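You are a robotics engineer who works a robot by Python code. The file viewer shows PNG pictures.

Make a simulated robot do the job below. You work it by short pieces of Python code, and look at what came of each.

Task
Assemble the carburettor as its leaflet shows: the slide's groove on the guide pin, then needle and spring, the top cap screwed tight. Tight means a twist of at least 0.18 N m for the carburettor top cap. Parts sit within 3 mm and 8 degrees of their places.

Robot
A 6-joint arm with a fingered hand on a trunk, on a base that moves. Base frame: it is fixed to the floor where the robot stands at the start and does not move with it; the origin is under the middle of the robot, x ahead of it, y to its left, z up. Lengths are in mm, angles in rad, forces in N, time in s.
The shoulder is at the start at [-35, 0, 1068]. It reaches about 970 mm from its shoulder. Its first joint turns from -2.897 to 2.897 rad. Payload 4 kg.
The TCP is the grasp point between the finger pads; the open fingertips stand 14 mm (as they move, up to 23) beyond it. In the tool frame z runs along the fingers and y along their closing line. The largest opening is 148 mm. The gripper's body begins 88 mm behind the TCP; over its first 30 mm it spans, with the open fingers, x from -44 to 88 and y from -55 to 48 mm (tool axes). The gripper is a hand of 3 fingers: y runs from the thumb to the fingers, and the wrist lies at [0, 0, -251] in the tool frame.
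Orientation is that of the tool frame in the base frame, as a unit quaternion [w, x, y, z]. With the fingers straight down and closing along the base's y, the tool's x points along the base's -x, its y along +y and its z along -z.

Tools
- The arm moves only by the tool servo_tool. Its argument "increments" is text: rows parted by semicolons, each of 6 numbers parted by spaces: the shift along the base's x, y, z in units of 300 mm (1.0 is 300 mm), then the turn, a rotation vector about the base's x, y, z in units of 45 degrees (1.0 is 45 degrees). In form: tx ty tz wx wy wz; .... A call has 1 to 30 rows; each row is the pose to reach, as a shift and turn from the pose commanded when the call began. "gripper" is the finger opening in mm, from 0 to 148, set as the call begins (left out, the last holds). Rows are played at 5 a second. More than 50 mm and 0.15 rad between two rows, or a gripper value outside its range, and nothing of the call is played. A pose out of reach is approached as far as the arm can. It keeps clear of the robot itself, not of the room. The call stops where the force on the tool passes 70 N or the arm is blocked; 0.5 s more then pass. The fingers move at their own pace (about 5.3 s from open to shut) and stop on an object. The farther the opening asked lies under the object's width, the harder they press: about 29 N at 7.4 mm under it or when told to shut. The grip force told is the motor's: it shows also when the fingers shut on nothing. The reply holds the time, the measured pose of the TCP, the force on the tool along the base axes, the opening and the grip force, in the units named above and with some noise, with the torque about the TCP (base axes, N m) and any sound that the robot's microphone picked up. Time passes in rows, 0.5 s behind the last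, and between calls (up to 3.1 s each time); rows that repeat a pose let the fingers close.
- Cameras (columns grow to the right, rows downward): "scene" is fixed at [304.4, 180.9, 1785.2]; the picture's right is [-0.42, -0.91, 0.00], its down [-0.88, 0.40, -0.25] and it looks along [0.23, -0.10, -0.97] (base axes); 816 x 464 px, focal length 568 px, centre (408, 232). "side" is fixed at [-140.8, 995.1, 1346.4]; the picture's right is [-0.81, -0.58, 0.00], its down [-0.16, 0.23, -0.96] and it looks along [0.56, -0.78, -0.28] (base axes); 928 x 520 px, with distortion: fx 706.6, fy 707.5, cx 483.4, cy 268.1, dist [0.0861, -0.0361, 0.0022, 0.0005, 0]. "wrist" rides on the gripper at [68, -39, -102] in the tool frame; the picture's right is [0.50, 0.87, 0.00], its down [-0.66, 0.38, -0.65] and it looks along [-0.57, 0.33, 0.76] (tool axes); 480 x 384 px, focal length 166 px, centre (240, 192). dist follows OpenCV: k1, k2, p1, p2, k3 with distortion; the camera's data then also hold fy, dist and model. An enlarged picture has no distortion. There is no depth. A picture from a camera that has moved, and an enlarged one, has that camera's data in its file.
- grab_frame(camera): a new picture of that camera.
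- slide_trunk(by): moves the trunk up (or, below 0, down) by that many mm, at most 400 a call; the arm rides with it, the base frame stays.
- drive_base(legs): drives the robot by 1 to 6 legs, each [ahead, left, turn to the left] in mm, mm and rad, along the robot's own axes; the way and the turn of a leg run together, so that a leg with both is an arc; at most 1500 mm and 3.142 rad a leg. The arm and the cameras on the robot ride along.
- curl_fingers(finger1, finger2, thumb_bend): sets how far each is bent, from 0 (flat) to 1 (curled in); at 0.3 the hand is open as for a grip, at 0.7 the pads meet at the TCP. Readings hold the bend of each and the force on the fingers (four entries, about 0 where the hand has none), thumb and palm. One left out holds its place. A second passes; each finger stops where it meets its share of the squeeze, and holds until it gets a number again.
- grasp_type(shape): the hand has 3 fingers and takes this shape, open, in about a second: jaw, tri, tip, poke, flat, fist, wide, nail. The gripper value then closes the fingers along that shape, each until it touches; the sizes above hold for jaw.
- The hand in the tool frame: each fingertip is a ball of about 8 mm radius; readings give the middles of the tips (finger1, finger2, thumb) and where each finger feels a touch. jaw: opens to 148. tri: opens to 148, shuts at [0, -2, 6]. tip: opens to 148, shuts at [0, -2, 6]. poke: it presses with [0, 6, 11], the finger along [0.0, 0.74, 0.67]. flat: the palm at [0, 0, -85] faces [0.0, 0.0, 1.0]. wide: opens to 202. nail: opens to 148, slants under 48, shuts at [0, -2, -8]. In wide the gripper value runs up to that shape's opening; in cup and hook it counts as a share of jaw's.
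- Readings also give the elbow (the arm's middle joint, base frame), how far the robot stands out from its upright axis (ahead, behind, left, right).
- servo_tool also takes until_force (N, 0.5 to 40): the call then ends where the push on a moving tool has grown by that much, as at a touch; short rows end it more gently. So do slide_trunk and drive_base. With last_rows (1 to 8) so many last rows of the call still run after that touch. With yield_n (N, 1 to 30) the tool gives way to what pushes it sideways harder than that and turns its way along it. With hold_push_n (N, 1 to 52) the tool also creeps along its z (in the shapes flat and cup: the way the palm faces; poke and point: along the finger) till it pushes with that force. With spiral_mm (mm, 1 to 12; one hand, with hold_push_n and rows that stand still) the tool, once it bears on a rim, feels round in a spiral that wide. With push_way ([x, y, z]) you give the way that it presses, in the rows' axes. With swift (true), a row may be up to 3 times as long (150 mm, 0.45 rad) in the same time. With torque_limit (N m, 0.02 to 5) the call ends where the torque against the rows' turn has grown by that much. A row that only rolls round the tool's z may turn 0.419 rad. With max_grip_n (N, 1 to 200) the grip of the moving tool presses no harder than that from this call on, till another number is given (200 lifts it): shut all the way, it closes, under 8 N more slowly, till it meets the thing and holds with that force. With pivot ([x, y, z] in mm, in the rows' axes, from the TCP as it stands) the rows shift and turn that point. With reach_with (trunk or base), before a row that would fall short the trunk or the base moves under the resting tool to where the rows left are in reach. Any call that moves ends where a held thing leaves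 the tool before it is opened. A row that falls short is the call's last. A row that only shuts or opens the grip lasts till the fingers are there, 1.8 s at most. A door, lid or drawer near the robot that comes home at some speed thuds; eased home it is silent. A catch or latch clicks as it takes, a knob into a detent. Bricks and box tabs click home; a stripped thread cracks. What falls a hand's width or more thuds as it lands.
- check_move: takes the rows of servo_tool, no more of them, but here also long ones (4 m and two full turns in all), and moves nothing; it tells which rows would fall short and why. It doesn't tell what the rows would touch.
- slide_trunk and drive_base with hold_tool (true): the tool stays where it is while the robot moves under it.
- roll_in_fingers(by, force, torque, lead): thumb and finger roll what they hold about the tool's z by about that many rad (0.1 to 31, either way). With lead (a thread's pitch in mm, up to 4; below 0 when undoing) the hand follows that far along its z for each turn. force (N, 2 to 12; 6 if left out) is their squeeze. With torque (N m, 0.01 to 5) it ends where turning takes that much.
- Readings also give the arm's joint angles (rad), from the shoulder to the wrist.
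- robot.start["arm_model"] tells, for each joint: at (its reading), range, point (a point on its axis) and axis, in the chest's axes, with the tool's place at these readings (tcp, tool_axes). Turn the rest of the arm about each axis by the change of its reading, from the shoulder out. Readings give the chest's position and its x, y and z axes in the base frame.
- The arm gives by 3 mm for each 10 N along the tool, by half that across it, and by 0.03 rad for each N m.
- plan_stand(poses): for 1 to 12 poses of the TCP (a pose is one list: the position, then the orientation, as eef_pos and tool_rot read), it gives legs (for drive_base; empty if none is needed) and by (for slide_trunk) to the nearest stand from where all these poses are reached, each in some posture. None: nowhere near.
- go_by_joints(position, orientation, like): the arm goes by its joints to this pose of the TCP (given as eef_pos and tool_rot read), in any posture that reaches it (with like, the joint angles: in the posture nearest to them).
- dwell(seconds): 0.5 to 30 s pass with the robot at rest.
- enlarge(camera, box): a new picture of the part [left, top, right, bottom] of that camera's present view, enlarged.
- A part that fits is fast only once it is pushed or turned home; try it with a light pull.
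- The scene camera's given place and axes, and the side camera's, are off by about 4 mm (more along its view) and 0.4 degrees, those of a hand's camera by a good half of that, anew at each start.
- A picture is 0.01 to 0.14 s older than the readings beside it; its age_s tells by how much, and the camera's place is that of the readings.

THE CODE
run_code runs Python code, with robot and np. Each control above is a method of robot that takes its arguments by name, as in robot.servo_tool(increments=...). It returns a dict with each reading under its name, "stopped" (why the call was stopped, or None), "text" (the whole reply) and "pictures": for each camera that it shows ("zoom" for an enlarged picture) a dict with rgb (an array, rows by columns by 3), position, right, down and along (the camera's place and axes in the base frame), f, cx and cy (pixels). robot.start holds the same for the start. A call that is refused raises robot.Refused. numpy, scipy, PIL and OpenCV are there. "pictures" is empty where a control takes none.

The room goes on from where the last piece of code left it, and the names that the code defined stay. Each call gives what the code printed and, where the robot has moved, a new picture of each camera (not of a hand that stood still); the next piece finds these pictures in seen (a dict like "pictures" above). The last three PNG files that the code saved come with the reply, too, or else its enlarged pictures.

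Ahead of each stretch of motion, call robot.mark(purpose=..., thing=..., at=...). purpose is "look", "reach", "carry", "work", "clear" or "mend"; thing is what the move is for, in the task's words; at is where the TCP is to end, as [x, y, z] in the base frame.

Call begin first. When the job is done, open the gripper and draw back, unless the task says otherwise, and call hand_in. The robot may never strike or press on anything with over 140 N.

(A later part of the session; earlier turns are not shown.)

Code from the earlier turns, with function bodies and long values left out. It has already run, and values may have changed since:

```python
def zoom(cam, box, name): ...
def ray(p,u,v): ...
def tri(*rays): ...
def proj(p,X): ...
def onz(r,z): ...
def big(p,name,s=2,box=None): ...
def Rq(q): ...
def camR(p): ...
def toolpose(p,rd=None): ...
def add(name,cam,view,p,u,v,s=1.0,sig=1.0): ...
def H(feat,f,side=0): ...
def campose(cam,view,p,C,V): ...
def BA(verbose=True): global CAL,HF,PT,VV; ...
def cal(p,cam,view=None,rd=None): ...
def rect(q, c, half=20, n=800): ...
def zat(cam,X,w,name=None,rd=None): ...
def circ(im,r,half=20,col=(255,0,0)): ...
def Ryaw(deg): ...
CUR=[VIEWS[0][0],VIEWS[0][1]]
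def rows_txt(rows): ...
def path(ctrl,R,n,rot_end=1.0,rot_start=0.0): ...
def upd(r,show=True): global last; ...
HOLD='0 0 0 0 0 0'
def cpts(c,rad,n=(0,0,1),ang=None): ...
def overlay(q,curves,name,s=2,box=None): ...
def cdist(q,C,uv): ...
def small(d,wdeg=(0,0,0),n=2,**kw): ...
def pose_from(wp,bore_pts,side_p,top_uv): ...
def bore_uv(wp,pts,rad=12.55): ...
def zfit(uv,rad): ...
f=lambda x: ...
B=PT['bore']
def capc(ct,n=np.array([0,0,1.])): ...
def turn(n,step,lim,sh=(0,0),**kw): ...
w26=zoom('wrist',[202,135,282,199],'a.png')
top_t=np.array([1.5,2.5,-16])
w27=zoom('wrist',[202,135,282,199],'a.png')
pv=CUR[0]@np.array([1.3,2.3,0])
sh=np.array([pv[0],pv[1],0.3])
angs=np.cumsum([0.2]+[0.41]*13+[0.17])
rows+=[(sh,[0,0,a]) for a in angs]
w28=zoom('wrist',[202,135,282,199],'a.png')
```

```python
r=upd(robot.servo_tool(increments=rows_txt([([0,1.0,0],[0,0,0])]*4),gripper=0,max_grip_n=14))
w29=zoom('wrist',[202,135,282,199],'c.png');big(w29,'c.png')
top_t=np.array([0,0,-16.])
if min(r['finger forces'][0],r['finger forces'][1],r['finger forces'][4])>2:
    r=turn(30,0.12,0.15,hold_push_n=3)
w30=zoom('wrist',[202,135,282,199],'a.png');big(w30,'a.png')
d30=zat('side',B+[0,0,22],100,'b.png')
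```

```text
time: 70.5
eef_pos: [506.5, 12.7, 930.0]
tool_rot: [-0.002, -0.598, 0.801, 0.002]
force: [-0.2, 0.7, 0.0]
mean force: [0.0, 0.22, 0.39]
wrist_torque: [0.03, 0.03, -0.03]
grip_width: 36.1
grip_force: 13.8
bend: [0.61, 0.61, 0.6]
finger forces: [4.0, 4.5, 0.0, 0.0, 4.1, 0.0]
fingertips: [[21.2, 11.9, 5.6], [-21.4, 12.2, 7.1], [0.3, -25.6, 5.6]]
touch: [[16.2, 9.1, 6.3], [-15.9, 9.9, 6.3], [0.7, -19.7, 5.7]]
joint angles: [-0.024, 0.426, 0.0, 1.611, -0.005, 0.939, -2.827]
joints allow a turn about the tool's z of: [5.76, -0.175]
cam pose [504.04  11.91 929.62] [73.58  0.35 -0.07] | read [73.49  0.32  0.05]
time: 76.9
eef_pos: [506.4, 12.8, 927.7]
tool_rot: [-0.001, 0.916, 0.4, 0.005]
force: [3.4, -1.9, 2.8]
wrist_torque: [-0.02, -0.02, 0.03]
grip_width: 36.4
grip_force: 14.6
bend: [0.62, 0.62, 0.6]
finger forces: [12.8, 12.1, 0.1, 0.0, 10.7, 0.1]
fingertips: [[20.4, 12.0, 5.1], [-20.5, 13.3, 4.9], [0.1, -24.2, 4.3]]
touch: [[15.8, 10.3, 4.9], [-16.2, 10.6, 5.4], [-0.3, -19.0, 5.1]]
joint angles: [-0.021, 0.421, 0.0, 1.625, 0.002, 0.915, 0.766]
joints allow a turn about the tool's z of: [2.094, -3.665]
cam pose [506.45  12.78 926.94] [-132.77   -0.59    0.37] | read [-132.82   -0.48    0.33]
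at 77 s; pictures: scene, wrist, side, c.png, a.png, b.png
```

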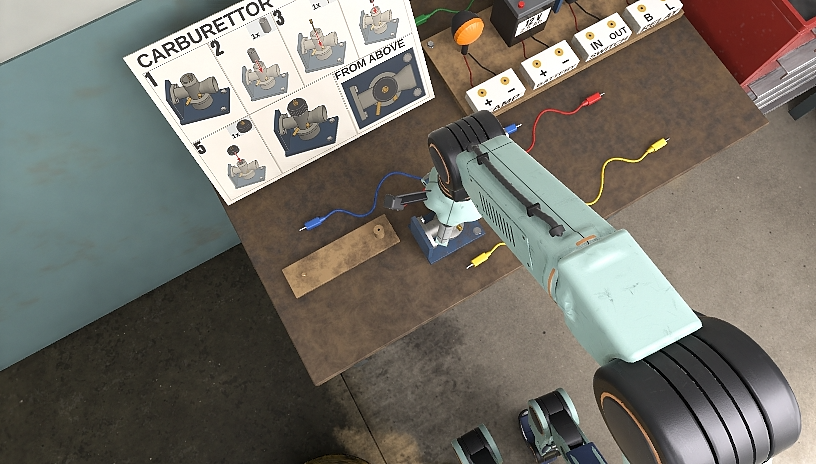

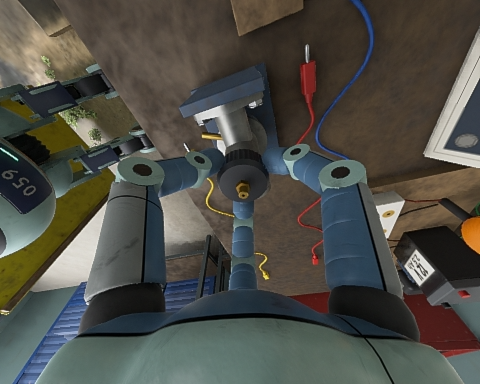

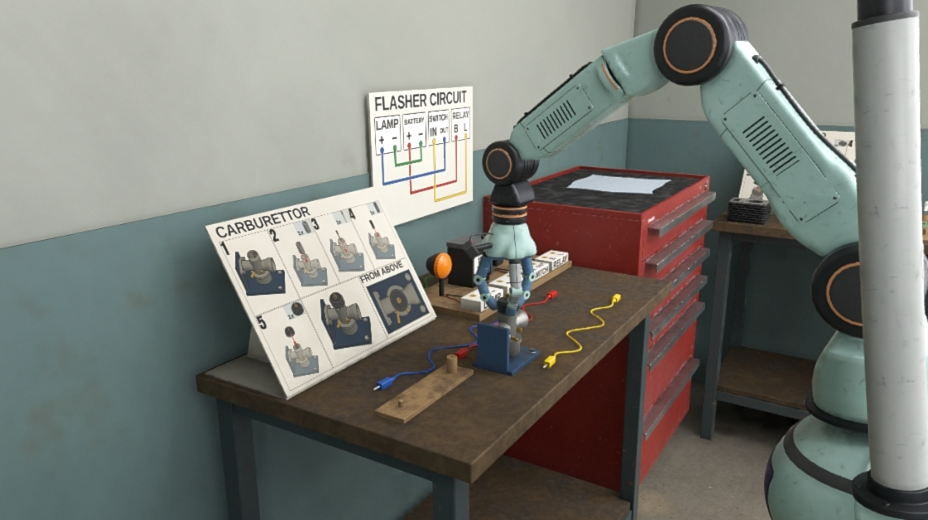

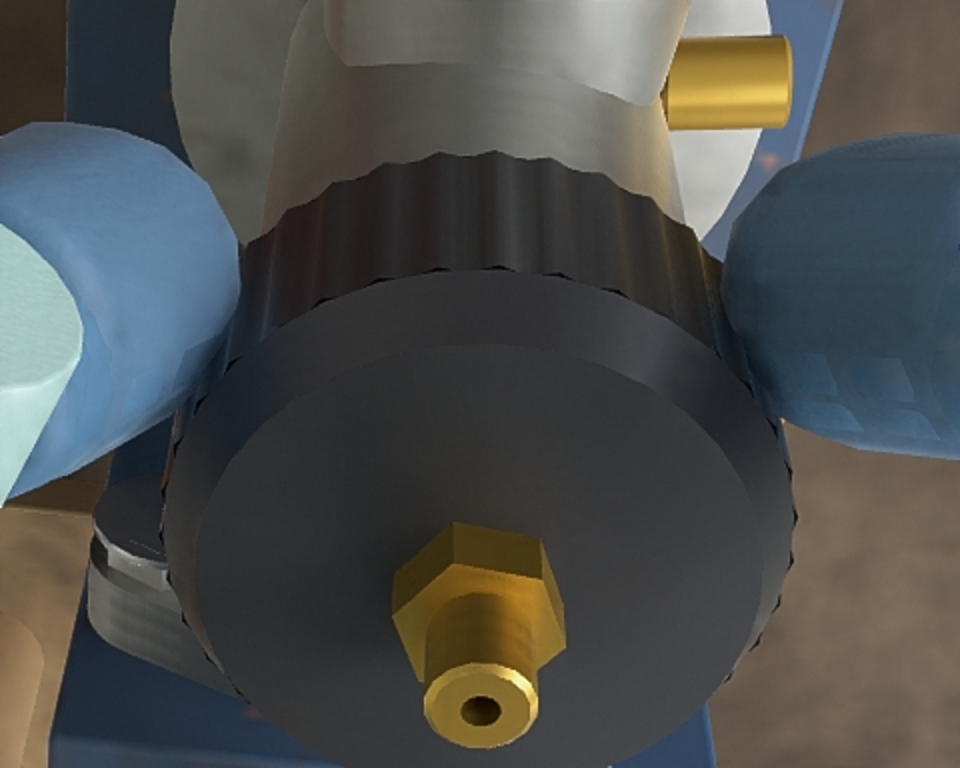

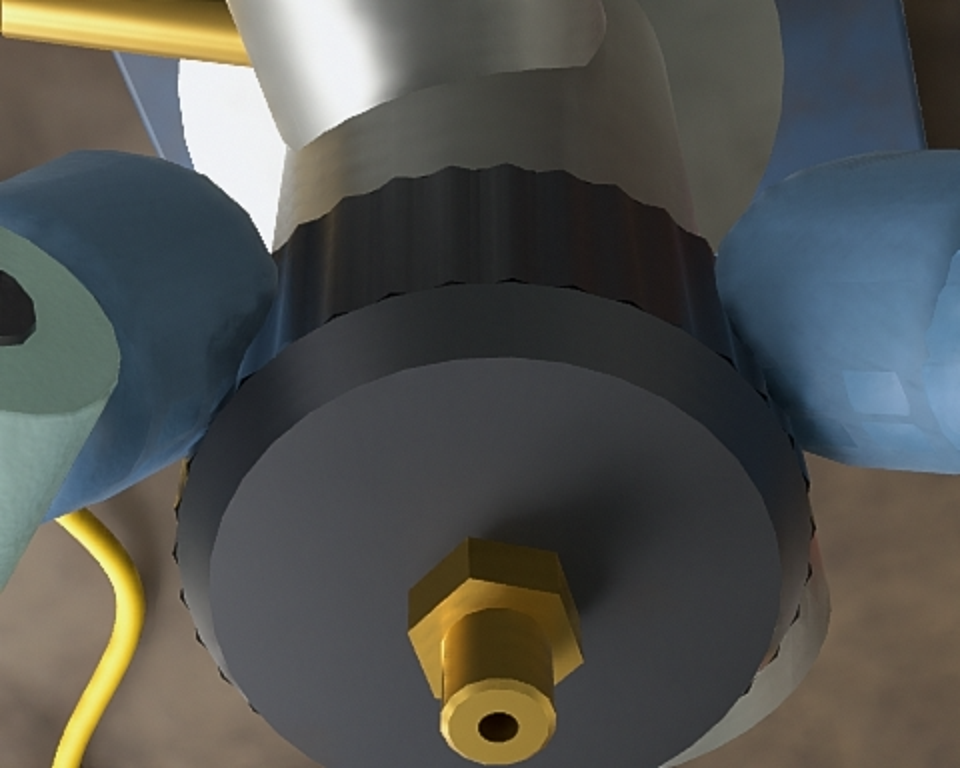

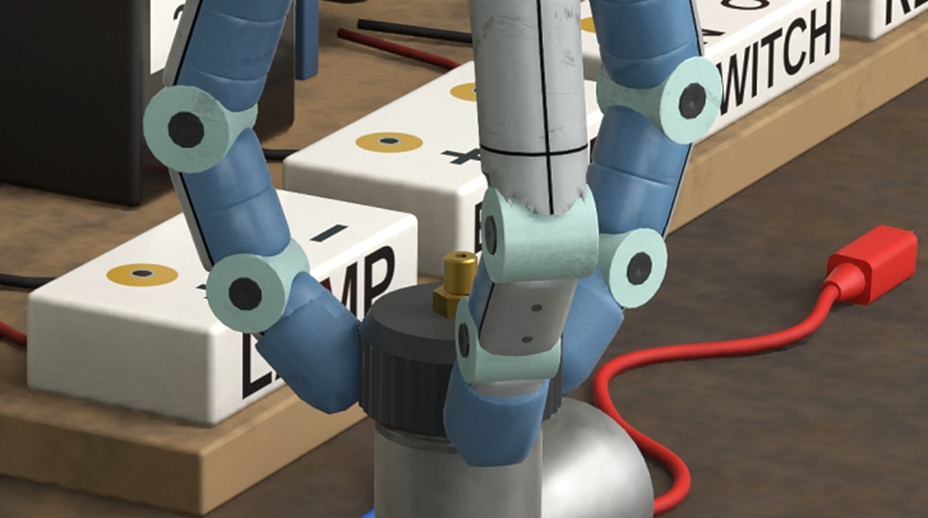

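```python
r=turn(20,0.108,0.15,(0.2,-0.2),hold_push_n=3)
w31=zoom('wrist',[202,135,282,199],'a.png');big(w31,'a.png')
d31=zat('side',B+[0,0,22],100,'b.png')
```

```text
time: 81.3
eef_pos: [506.0, 12.2, 928.7]
tool_rot: [0.001, 0.784, -0.621, 0.001]
force: [1.0, 0.4, 2.9]
wrist_torque: [0.01, -0.01, 0.03]
grip_width: 36.7
grip_force: 14.5
bend: [0.62, 0.62, 0.6]
finger forces: [12.3, 12.3, 0.0, 0.1, 12.8, 0.1]
fingertips: [[20.4, 12.0, 5.1], [-20.6, 12.5, 5.3], [0.5, -24.9, 4.7]]
touch: [[15.9, 10.3, 5.0], [-16.3, 8.9, 6.0], [-0.4, -20.1, 5.3]]
joint angles: [-0.024, 0.426, 0.0, 1.618, -0.01, 0.925, 2.941]
joints allow a turn about the tool's z of: [0.0, -5.934]
cam pose [505.67  11.92 927.78] [103.26  -0.03  -0.19] | read [103.24  -0.02  -0.16]
at 81 s; pictures: scene, wrist, side, a.png, b.png
```

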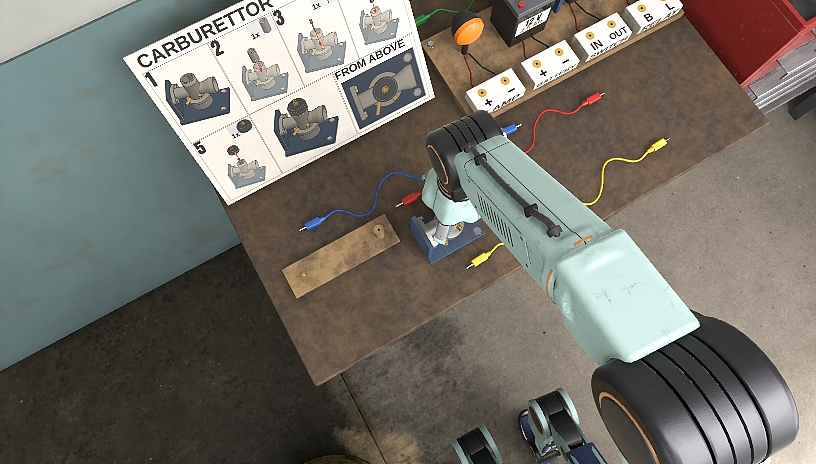

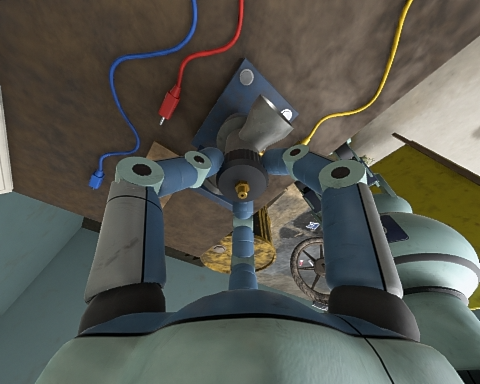

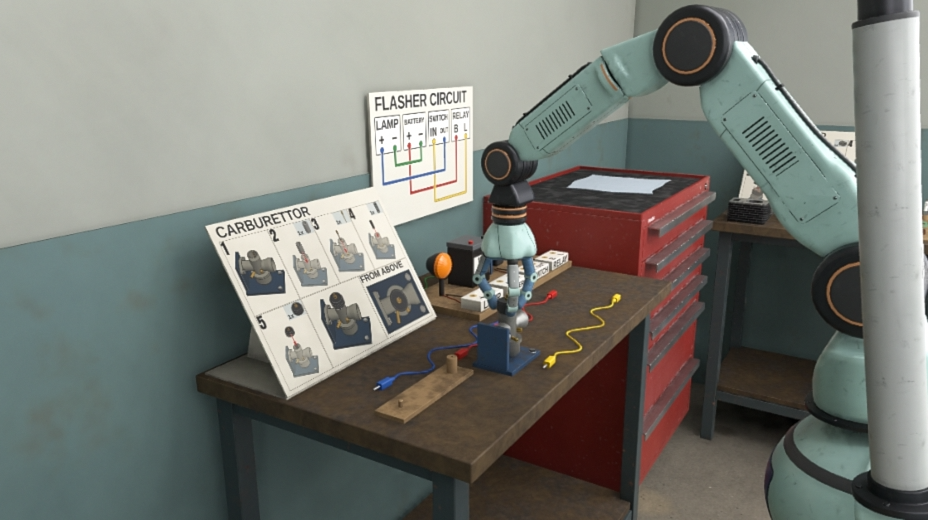

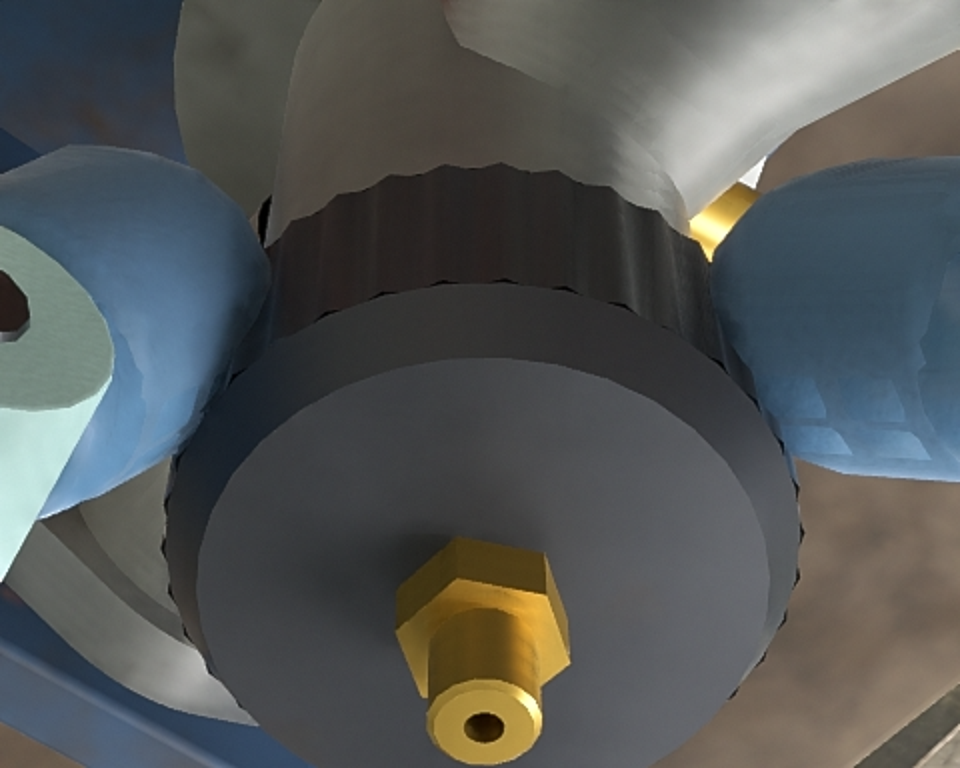

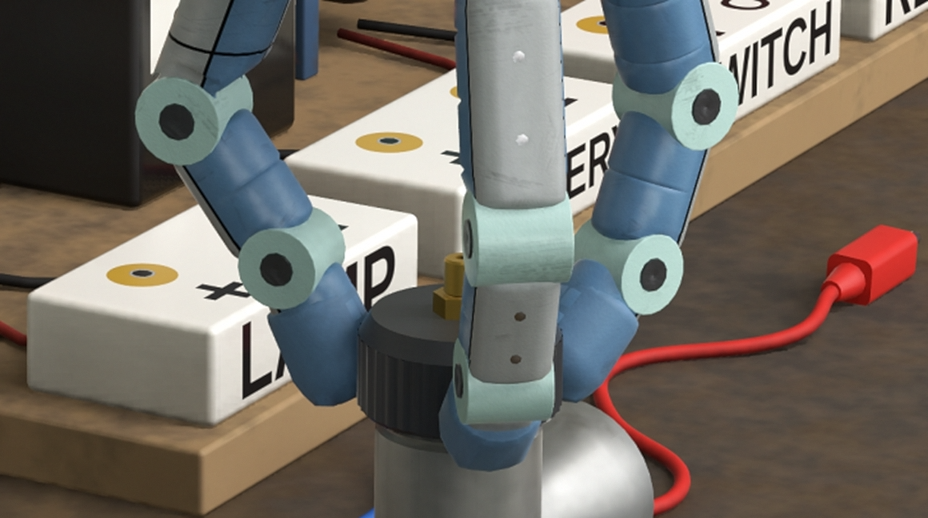

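```python
def regrip(total=5.7):
    sh=np.array([0,0,0.8])
    n=int(np.ceil((total-0.37)/0.41))
    angs=np.cumsum([0.2]+[(total-0.37)/n]*n+[0.17])
    rows=[(sh*0,[0,0,0]),(sh*0.5,[0,0,0]),(sh,[0,0,0])]+[(sh,[0,0,a]) for a in angs]
    upd(robot.servo_tool(increments=rows_txt(rows),gripper=50),False)
    return upd(robot.servo_tool(increments=HOLD,gripper=0,max_grip_n=14))
robot.mark(purpose='work',thing='top cap',at=[float(B[0]),float(B[1]),928.])
r=regrip()
w32=zoom('wrist',[202,135,282,199],'c.png');big(w32,'c.png')
if min(r['finger forces'][0],r['finger forces'][1],r['finger forces'][4])>2:
    r=turn(30,0.11,0.15,hold_push_n=3)
w33=zoom('wrist',[202,135,282,199],'a.png');big(w33,'a.png')
d33=zat('side',B+[0,0,22],100,'b.png')
```

```text
time: 87.2
eef_pos: [506.9, 12.6, 928.4]
tool_rot: [-0.001, -0.575, 0.818, -0.002]
force: [1.7, 0.0, -0.1]
mean force: [0.52, -0.27, 0.13]
wrist_torque: [0.0, -0.04, 0.01]
grip_width: 34.2
grip_force: 9.6
bend: [0.61, 0.61, 0.61]
finger forces: [7.9, 7.9, 0.0, 0.0, 10.2, 0.0]
fingertips: [[20.4, 11.3, 5.2], [-21.5, 13.2, 4.7], [0.4, -24.3, 5.7]]
touch: [[15.9, 9.9, 5.1], [-17.4, 9.5, 4.9], [-0.4, -17.9, 5.7]]
joint angles: [-0.024, 0.426, 0.0, 1.616, -0.01, 0.925, -2.765]
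joints allow a turn about the tool's z of: [5.76, -0.175]
cam pose [506.85  10.43 927.41] [70.25 -0.13 -0.19] | read [70.21 -0.04 -0.25]
time: 93.6
eef_pos: [505.7, 12.3, 926.8]
tool_rot: [-0.002, 0.86, 0.51, 0.0]
force: [-1.7, 1.6, 2.6]
wrist_torque: [0.02, -0.01, 0.05]
grip_width: 33.6
grip_force: 14.0
bend: [0.61, 0.61, 0.62]
finger forces: [12.7, 13.3, 0.1, 0.0, 13.5, 0.0]
fingertips: [[20.2, 12.9, 4.3], [-21.1, 14.0, 5.0], [-0.1, -23.2, 5.7]]
touch: [[15.7, 10.8, 5.7], [-16.6, 10.1, 5.5], [-0.2, -18.1, 5.6]]
joint angles: [-0.023, 0.428, 0.0, 1.618, 0.002, 0.925, 0.522]
joints allow a turn about the tool's z of: [2.443, -3.491]
cam pose [503.72  12.1  926.91] [-118.76    0.1     0.28] | read [-118.66    0.12    0.2 ]
at 94 s; pictures: scene, wrist, side, c.png, a.png, b.png
```

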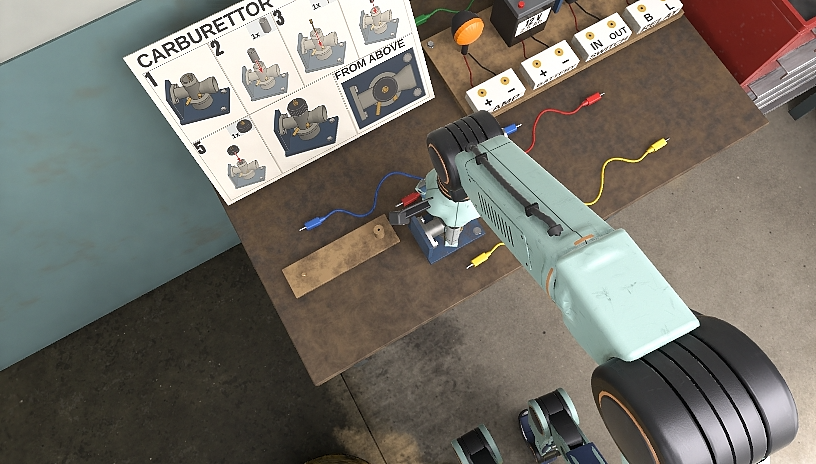

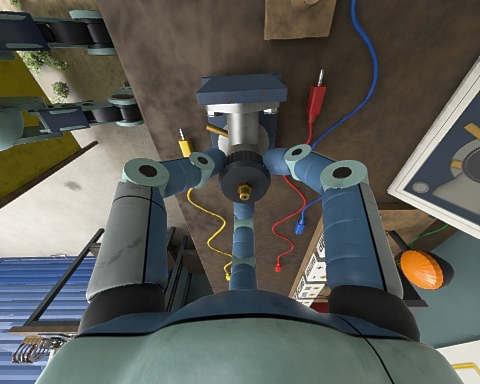

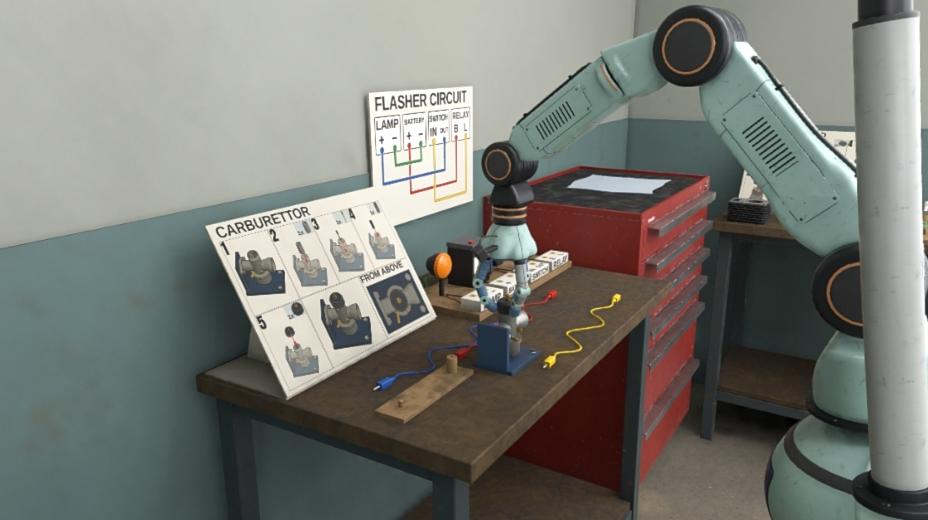

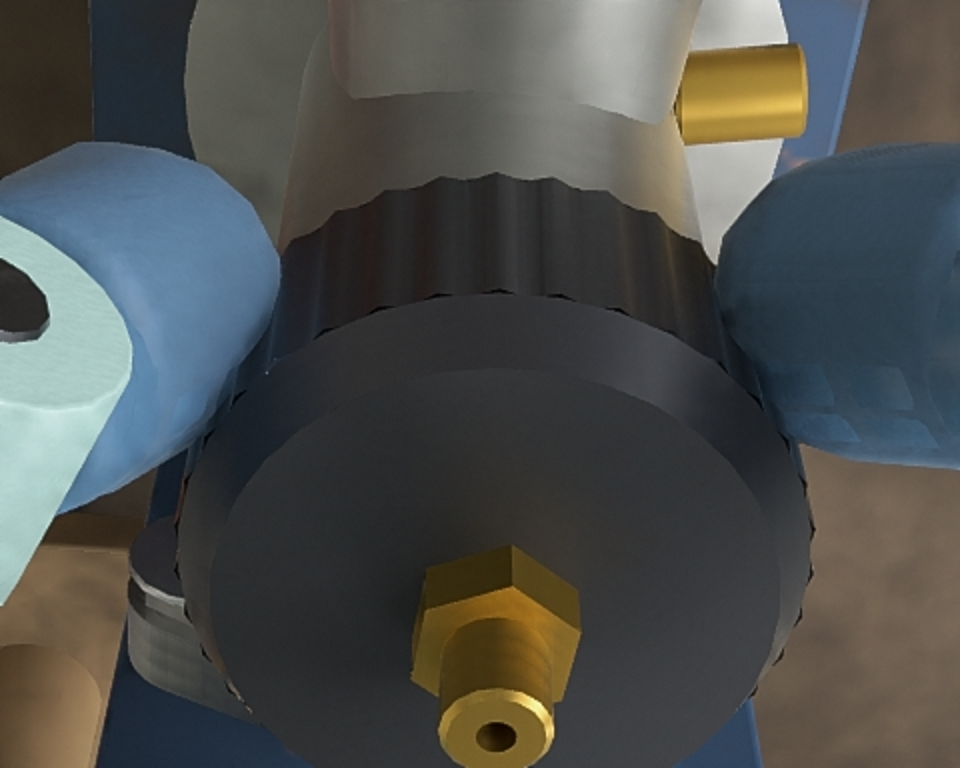

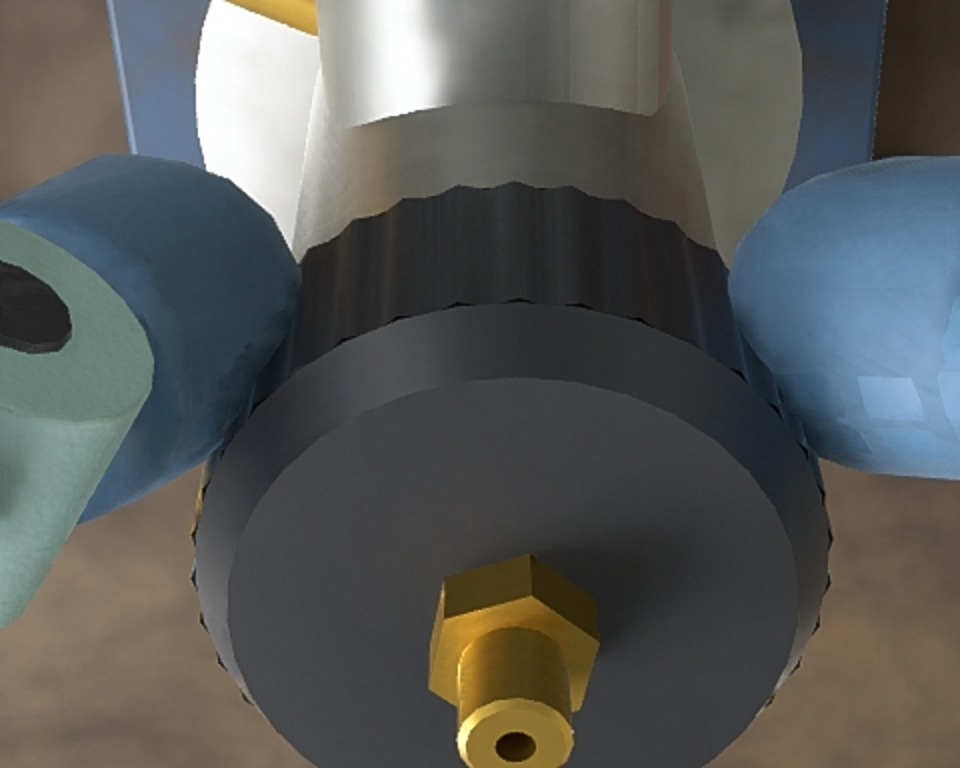

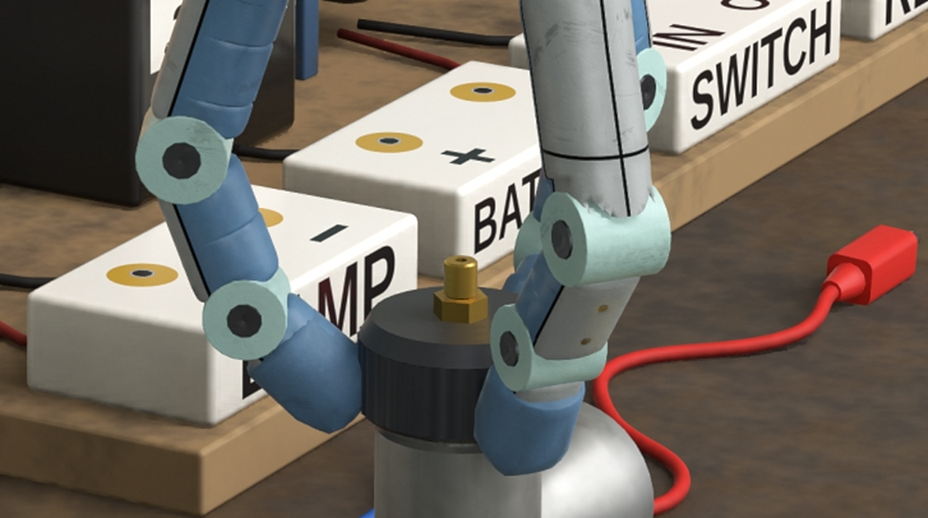

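```python
r=turn(27,0.09,0.17,(-0.2,0.2),hold_push_n=3)
w34=zoom('wrist',[202,140,282,204],'a.png');big(w34,'a.png')
d34=zat('side',B+[0,0,22],100,'b.png')
```

```text
time: 99.4
eef_pos: [508.3, 11.4, 926.8]
tool_rot: [0.0, 0.776, -0.631, 0.003]
force: [5.7, -0.6, 3.2]
wrist_torque: [0.04, 0.0, 0.03]
grip_width: 34.0
grip_force: 14.3
bend: [0.61, 0.61, 0.61]
finger forces: [12.4, 12.4, 0.0, 0.0, 15.0, 0.1]
fingertips: [[20.0, 13.7, 5.5], [-21.1, 12.5, 4.9], [0.6, -23.5, 5.0]]
touch: [[15.7, 11.0, 4.2], [-17.2, 10.9, 5.0], [0.0, -17.7, 5.6]]
joint angles: [-0.024, 0.428, 0.0, 1.62, -0.01, 0.918, 2.964]
joints allow a turn about the tool's z of: [0.0, -5.934]
cam pose [506.73  12.24 925.66] [101.89  -0.24  -0.22] | read [101.77  -0.27  -0.22]
at 99 s; pictures: scene, wrist, side, a.png, b.png
```

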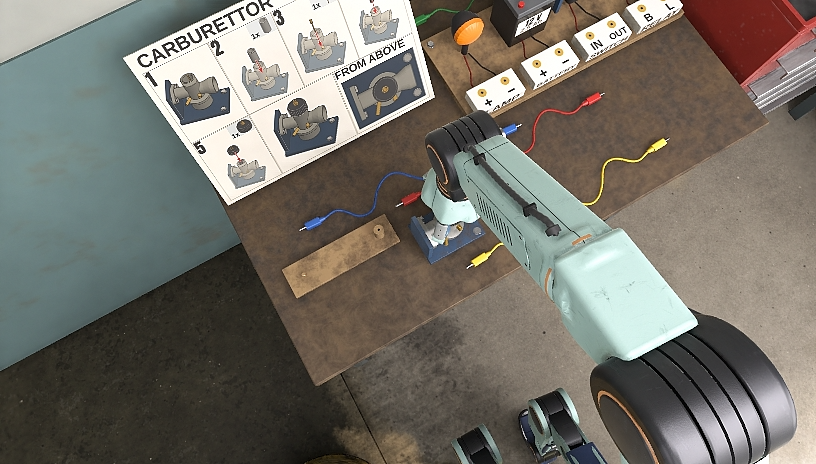

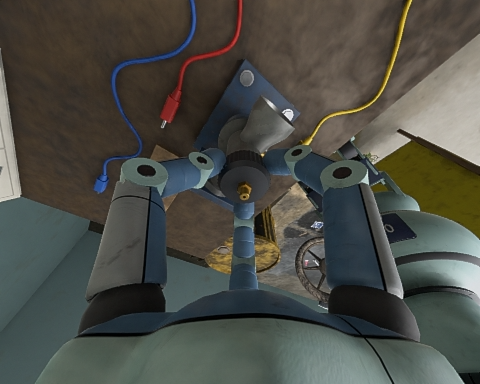

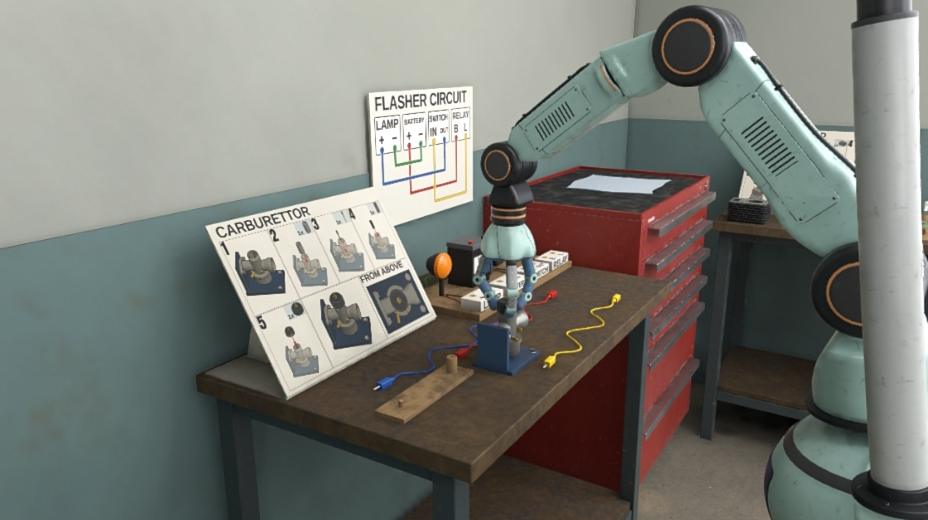

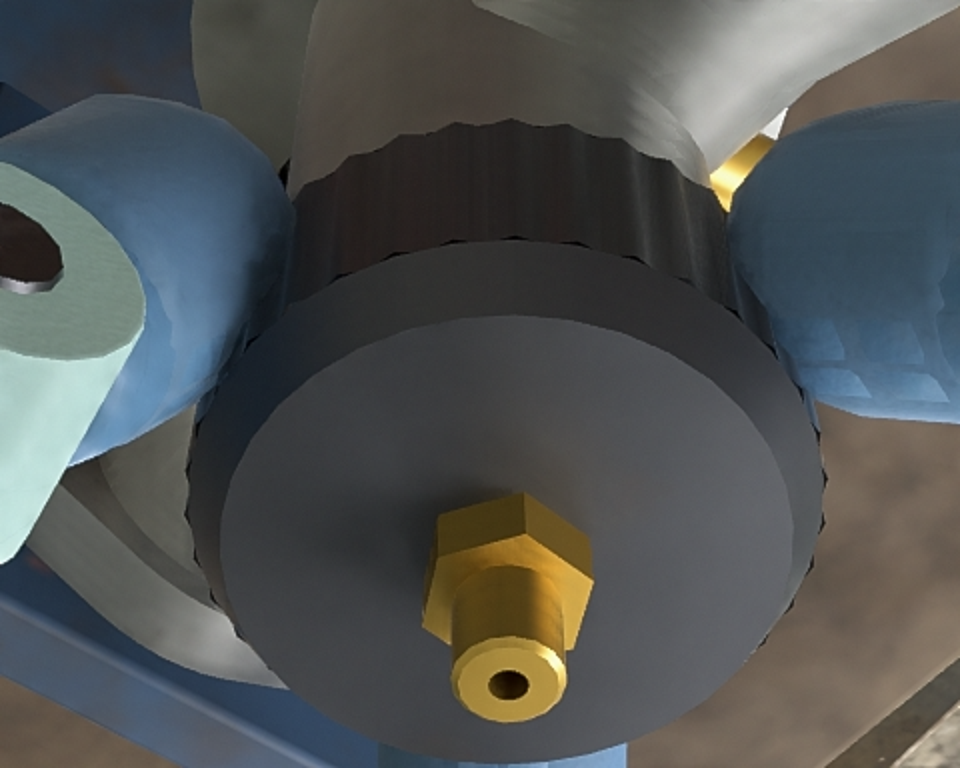

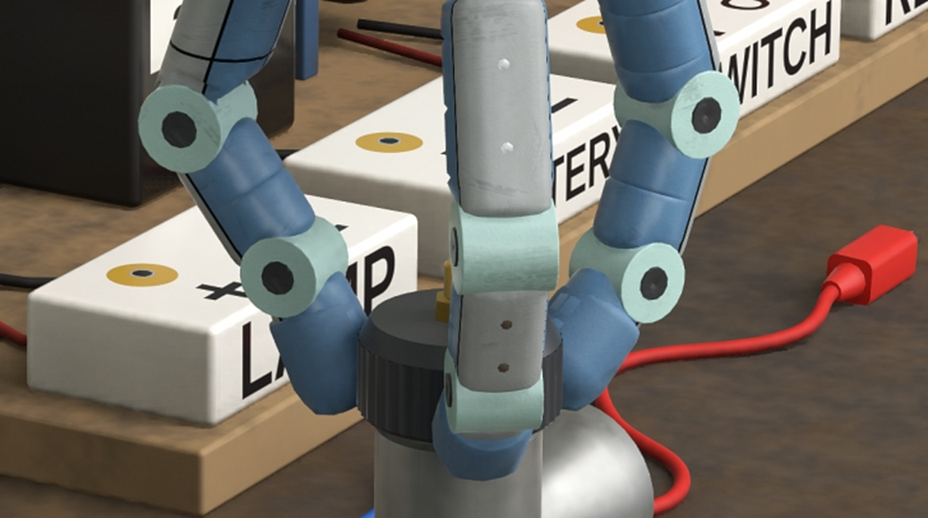

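```python
robot.mark(purpose='work',thing='top cap',at=[float(B[0]),float(B[1]),927.])
r=regrip()
w35=zoom('wrist',[202,140,282,204],'c.png');big(w35,'c.png')
if min(r['finger forces'][0],r['finger forces'][1],r['finger forces'][4])>2:
    r=turn(30,0.09,0.17,hold_push_n=3)
w36=zoom('wrist',[202,140,282,204],'a.png');big(w36,'a.png')
d36=zat('side',B+[0,0,22],100,'b.png')
```

```text
time: 106.5
eef_pos: [505.7, 10.8, 923.6]
tool_rot: [-0.003, -0.562, 0.827, 0.0]
force: [0.8, 0.2, 0.3]
mean force: [0.48, -0.11, 0.2]
wrist_torque: [-0.03, -0.07, 0.06]
grip_width: 34.3
grip_force: 9.9
bend: [0.62, 0.61, 0.61]
finger forces: [8.3, 8.8, 0.1, 0.0, 9.5, 0.0]
fingertips: [[21.2, 12.7, 5.3], [-21.1, 11.6, 6.3], [-0.3, -24.7, 6.3]]
touch: [[15.8, 10.2, 5.3], [-16.8, 9.2, 6.7], [1.1, -19.8, 5.8]]
joint angles: [-0.024, 0.431, 0.0, 1.616, -0.01, 0.927, -2.733]
joints allow a turn about the tool's z of: [5.76, -0.175]
cam pose [505.76  12.78 924.72] [68.39  0.27 -0.17] | read [68.4   0.28 -0.19]
time: 113.0
eef_pos: [506.3, 12.2, 923.7]
tool_rot: [0.002, 0.685, 0.728, 0.001]
force: [0.7, 0.6, 3.7]
wrist_torque: [-0.02, -0.02, 0.04]
grip_width: 34.0
grip_force: 14.2
bend: [0.62, 0.61, 0.61]
finger forces: [13.8, 13.7, 0.1, 0.0, 12.7, 0.0]
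fingertips: [[21.3, 12.8, 4.8], [-19.7, 14.2, 5.2], [0.8, -23.3, 4.8]]
touch: [[15.7, 10.7, 5.2], [-16.1, 9.9, 5.1], [1.7, -18.2, 5.4]]
joint angles: [-0.023, 0.431, 0.0, 1.621, -0.003, 0.916, -0.035]
joints allow a turn about the tool's z of: [2.967, -2.967]
cam pose [504.83  12.19 922.86] [-86.53  -0.16   0.05] | read [-86.51  -0.25  -0.07]
at 113 s; pictures: scene, wrist, side, c.png, a.png, b.png
```

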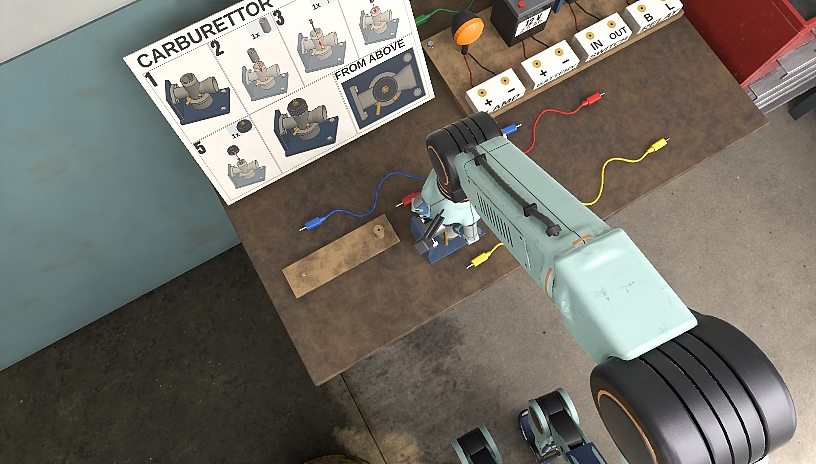

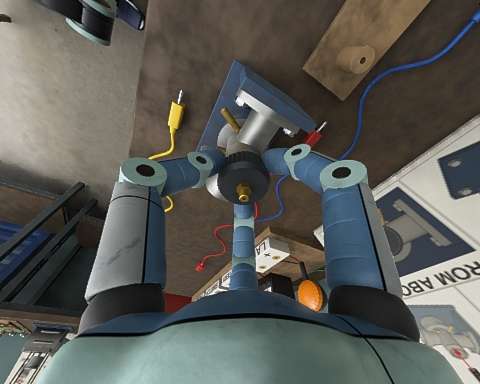

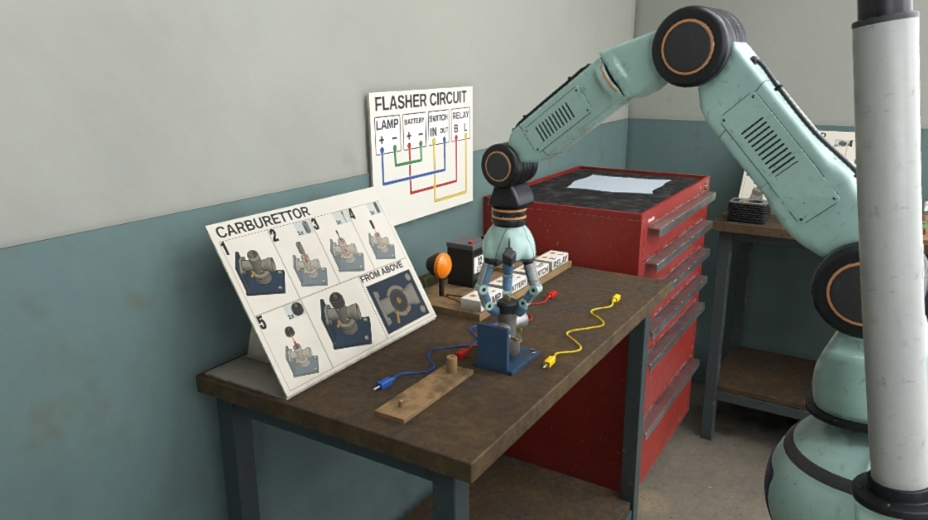

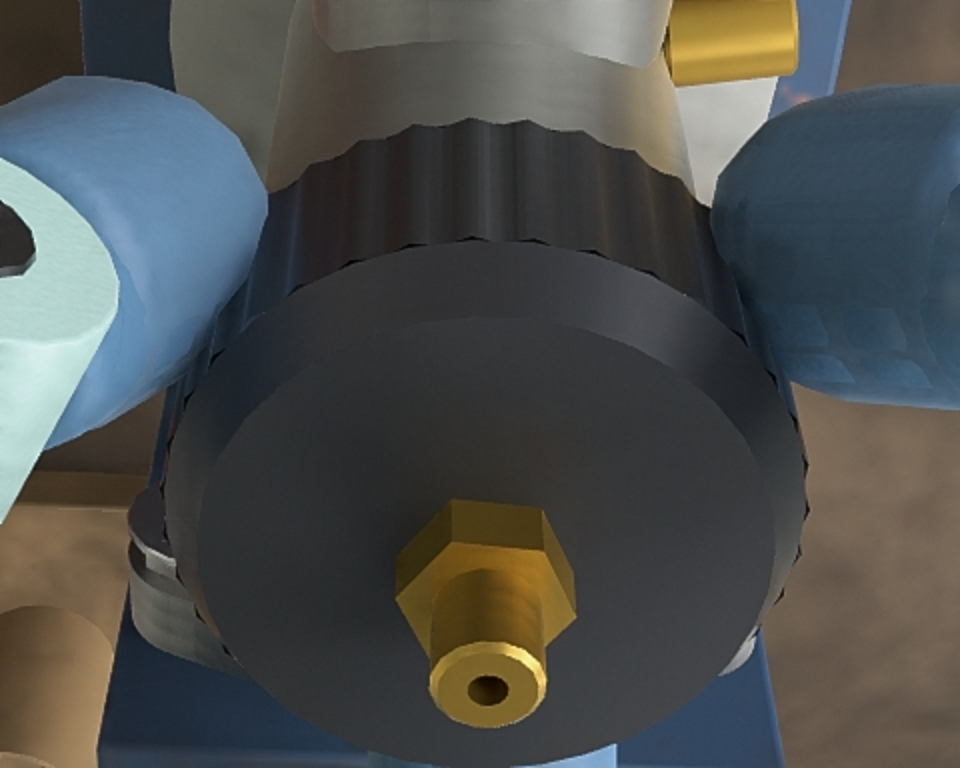

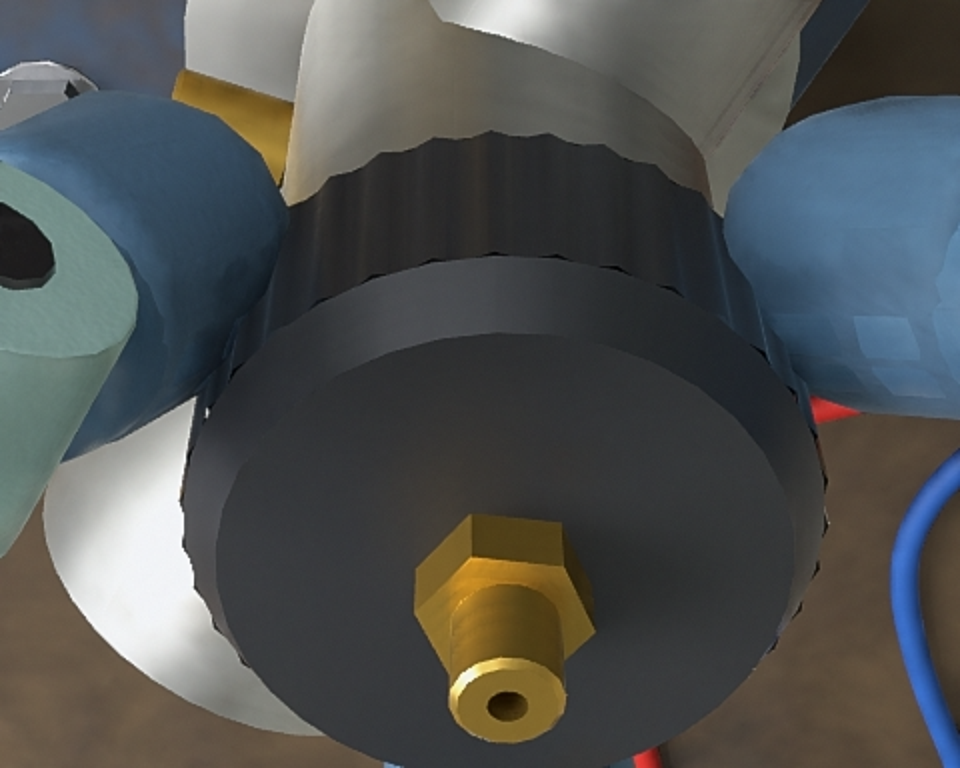

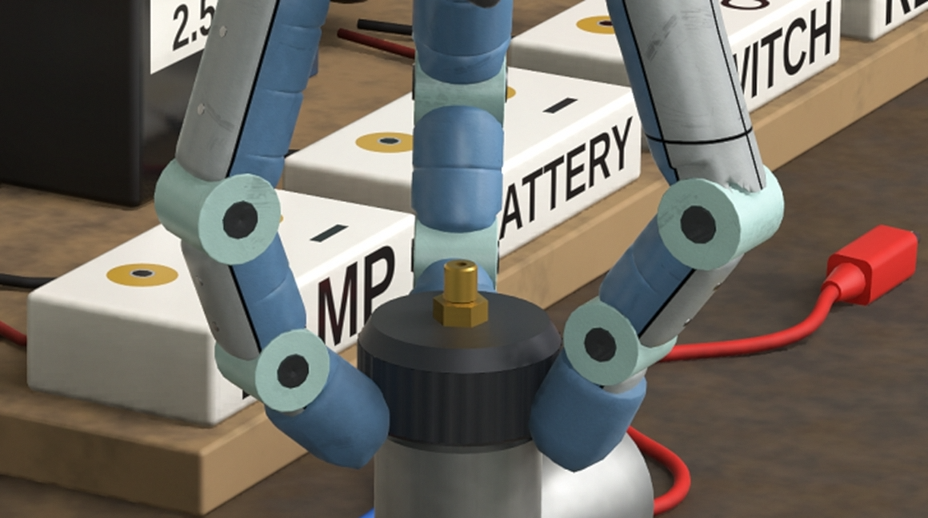

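```python
r=turn(30,0.099,0.17)
w37=zoom('wrist',[202,140,282,204],'a.png');big(w37,'a.png')
d37=zat('side',B+[0,0,22],100,'b.png')
```

```text
time: 119.3
eef_pos: [505.4, 12.0, 925.3]
tool_rot: [0.001, 0.784, -0.62, 0.0]
force: [3.6, 0.3, 1.0]
wrist_torque: [-0.01, -0.02, 0.05]
grip_width: 34.0
grip_force: 14.0
bend: [0.62, 0.61, 0.61]
finger forces: [13.1, 12.5, 0.0, 0.0, 12.6, 0.1]
fingertips: [[19.8, 13.4, 5.4], [-20.9, 14.0, 5.4], [0.0, -23.9, 6.3]]
touch: [[16.0, 11.4, 4.6], [-15.5, 10.2, 5.2], [1.2, -18.3, 6.3]]
joint angles: [-0.024, 0.431, 0.0, 1.62, -0.007, 0.918, 2.937]
joints allow a turn about the tool's z of: [0.0, -5.934]
cam pose [506.31  11.54 924.33] [103.12  -0.08  -0.2 ] | read [103.33   0.07  -0.09]
at 119 s; pictures: scene, wrist, side, a.png, b.png
```

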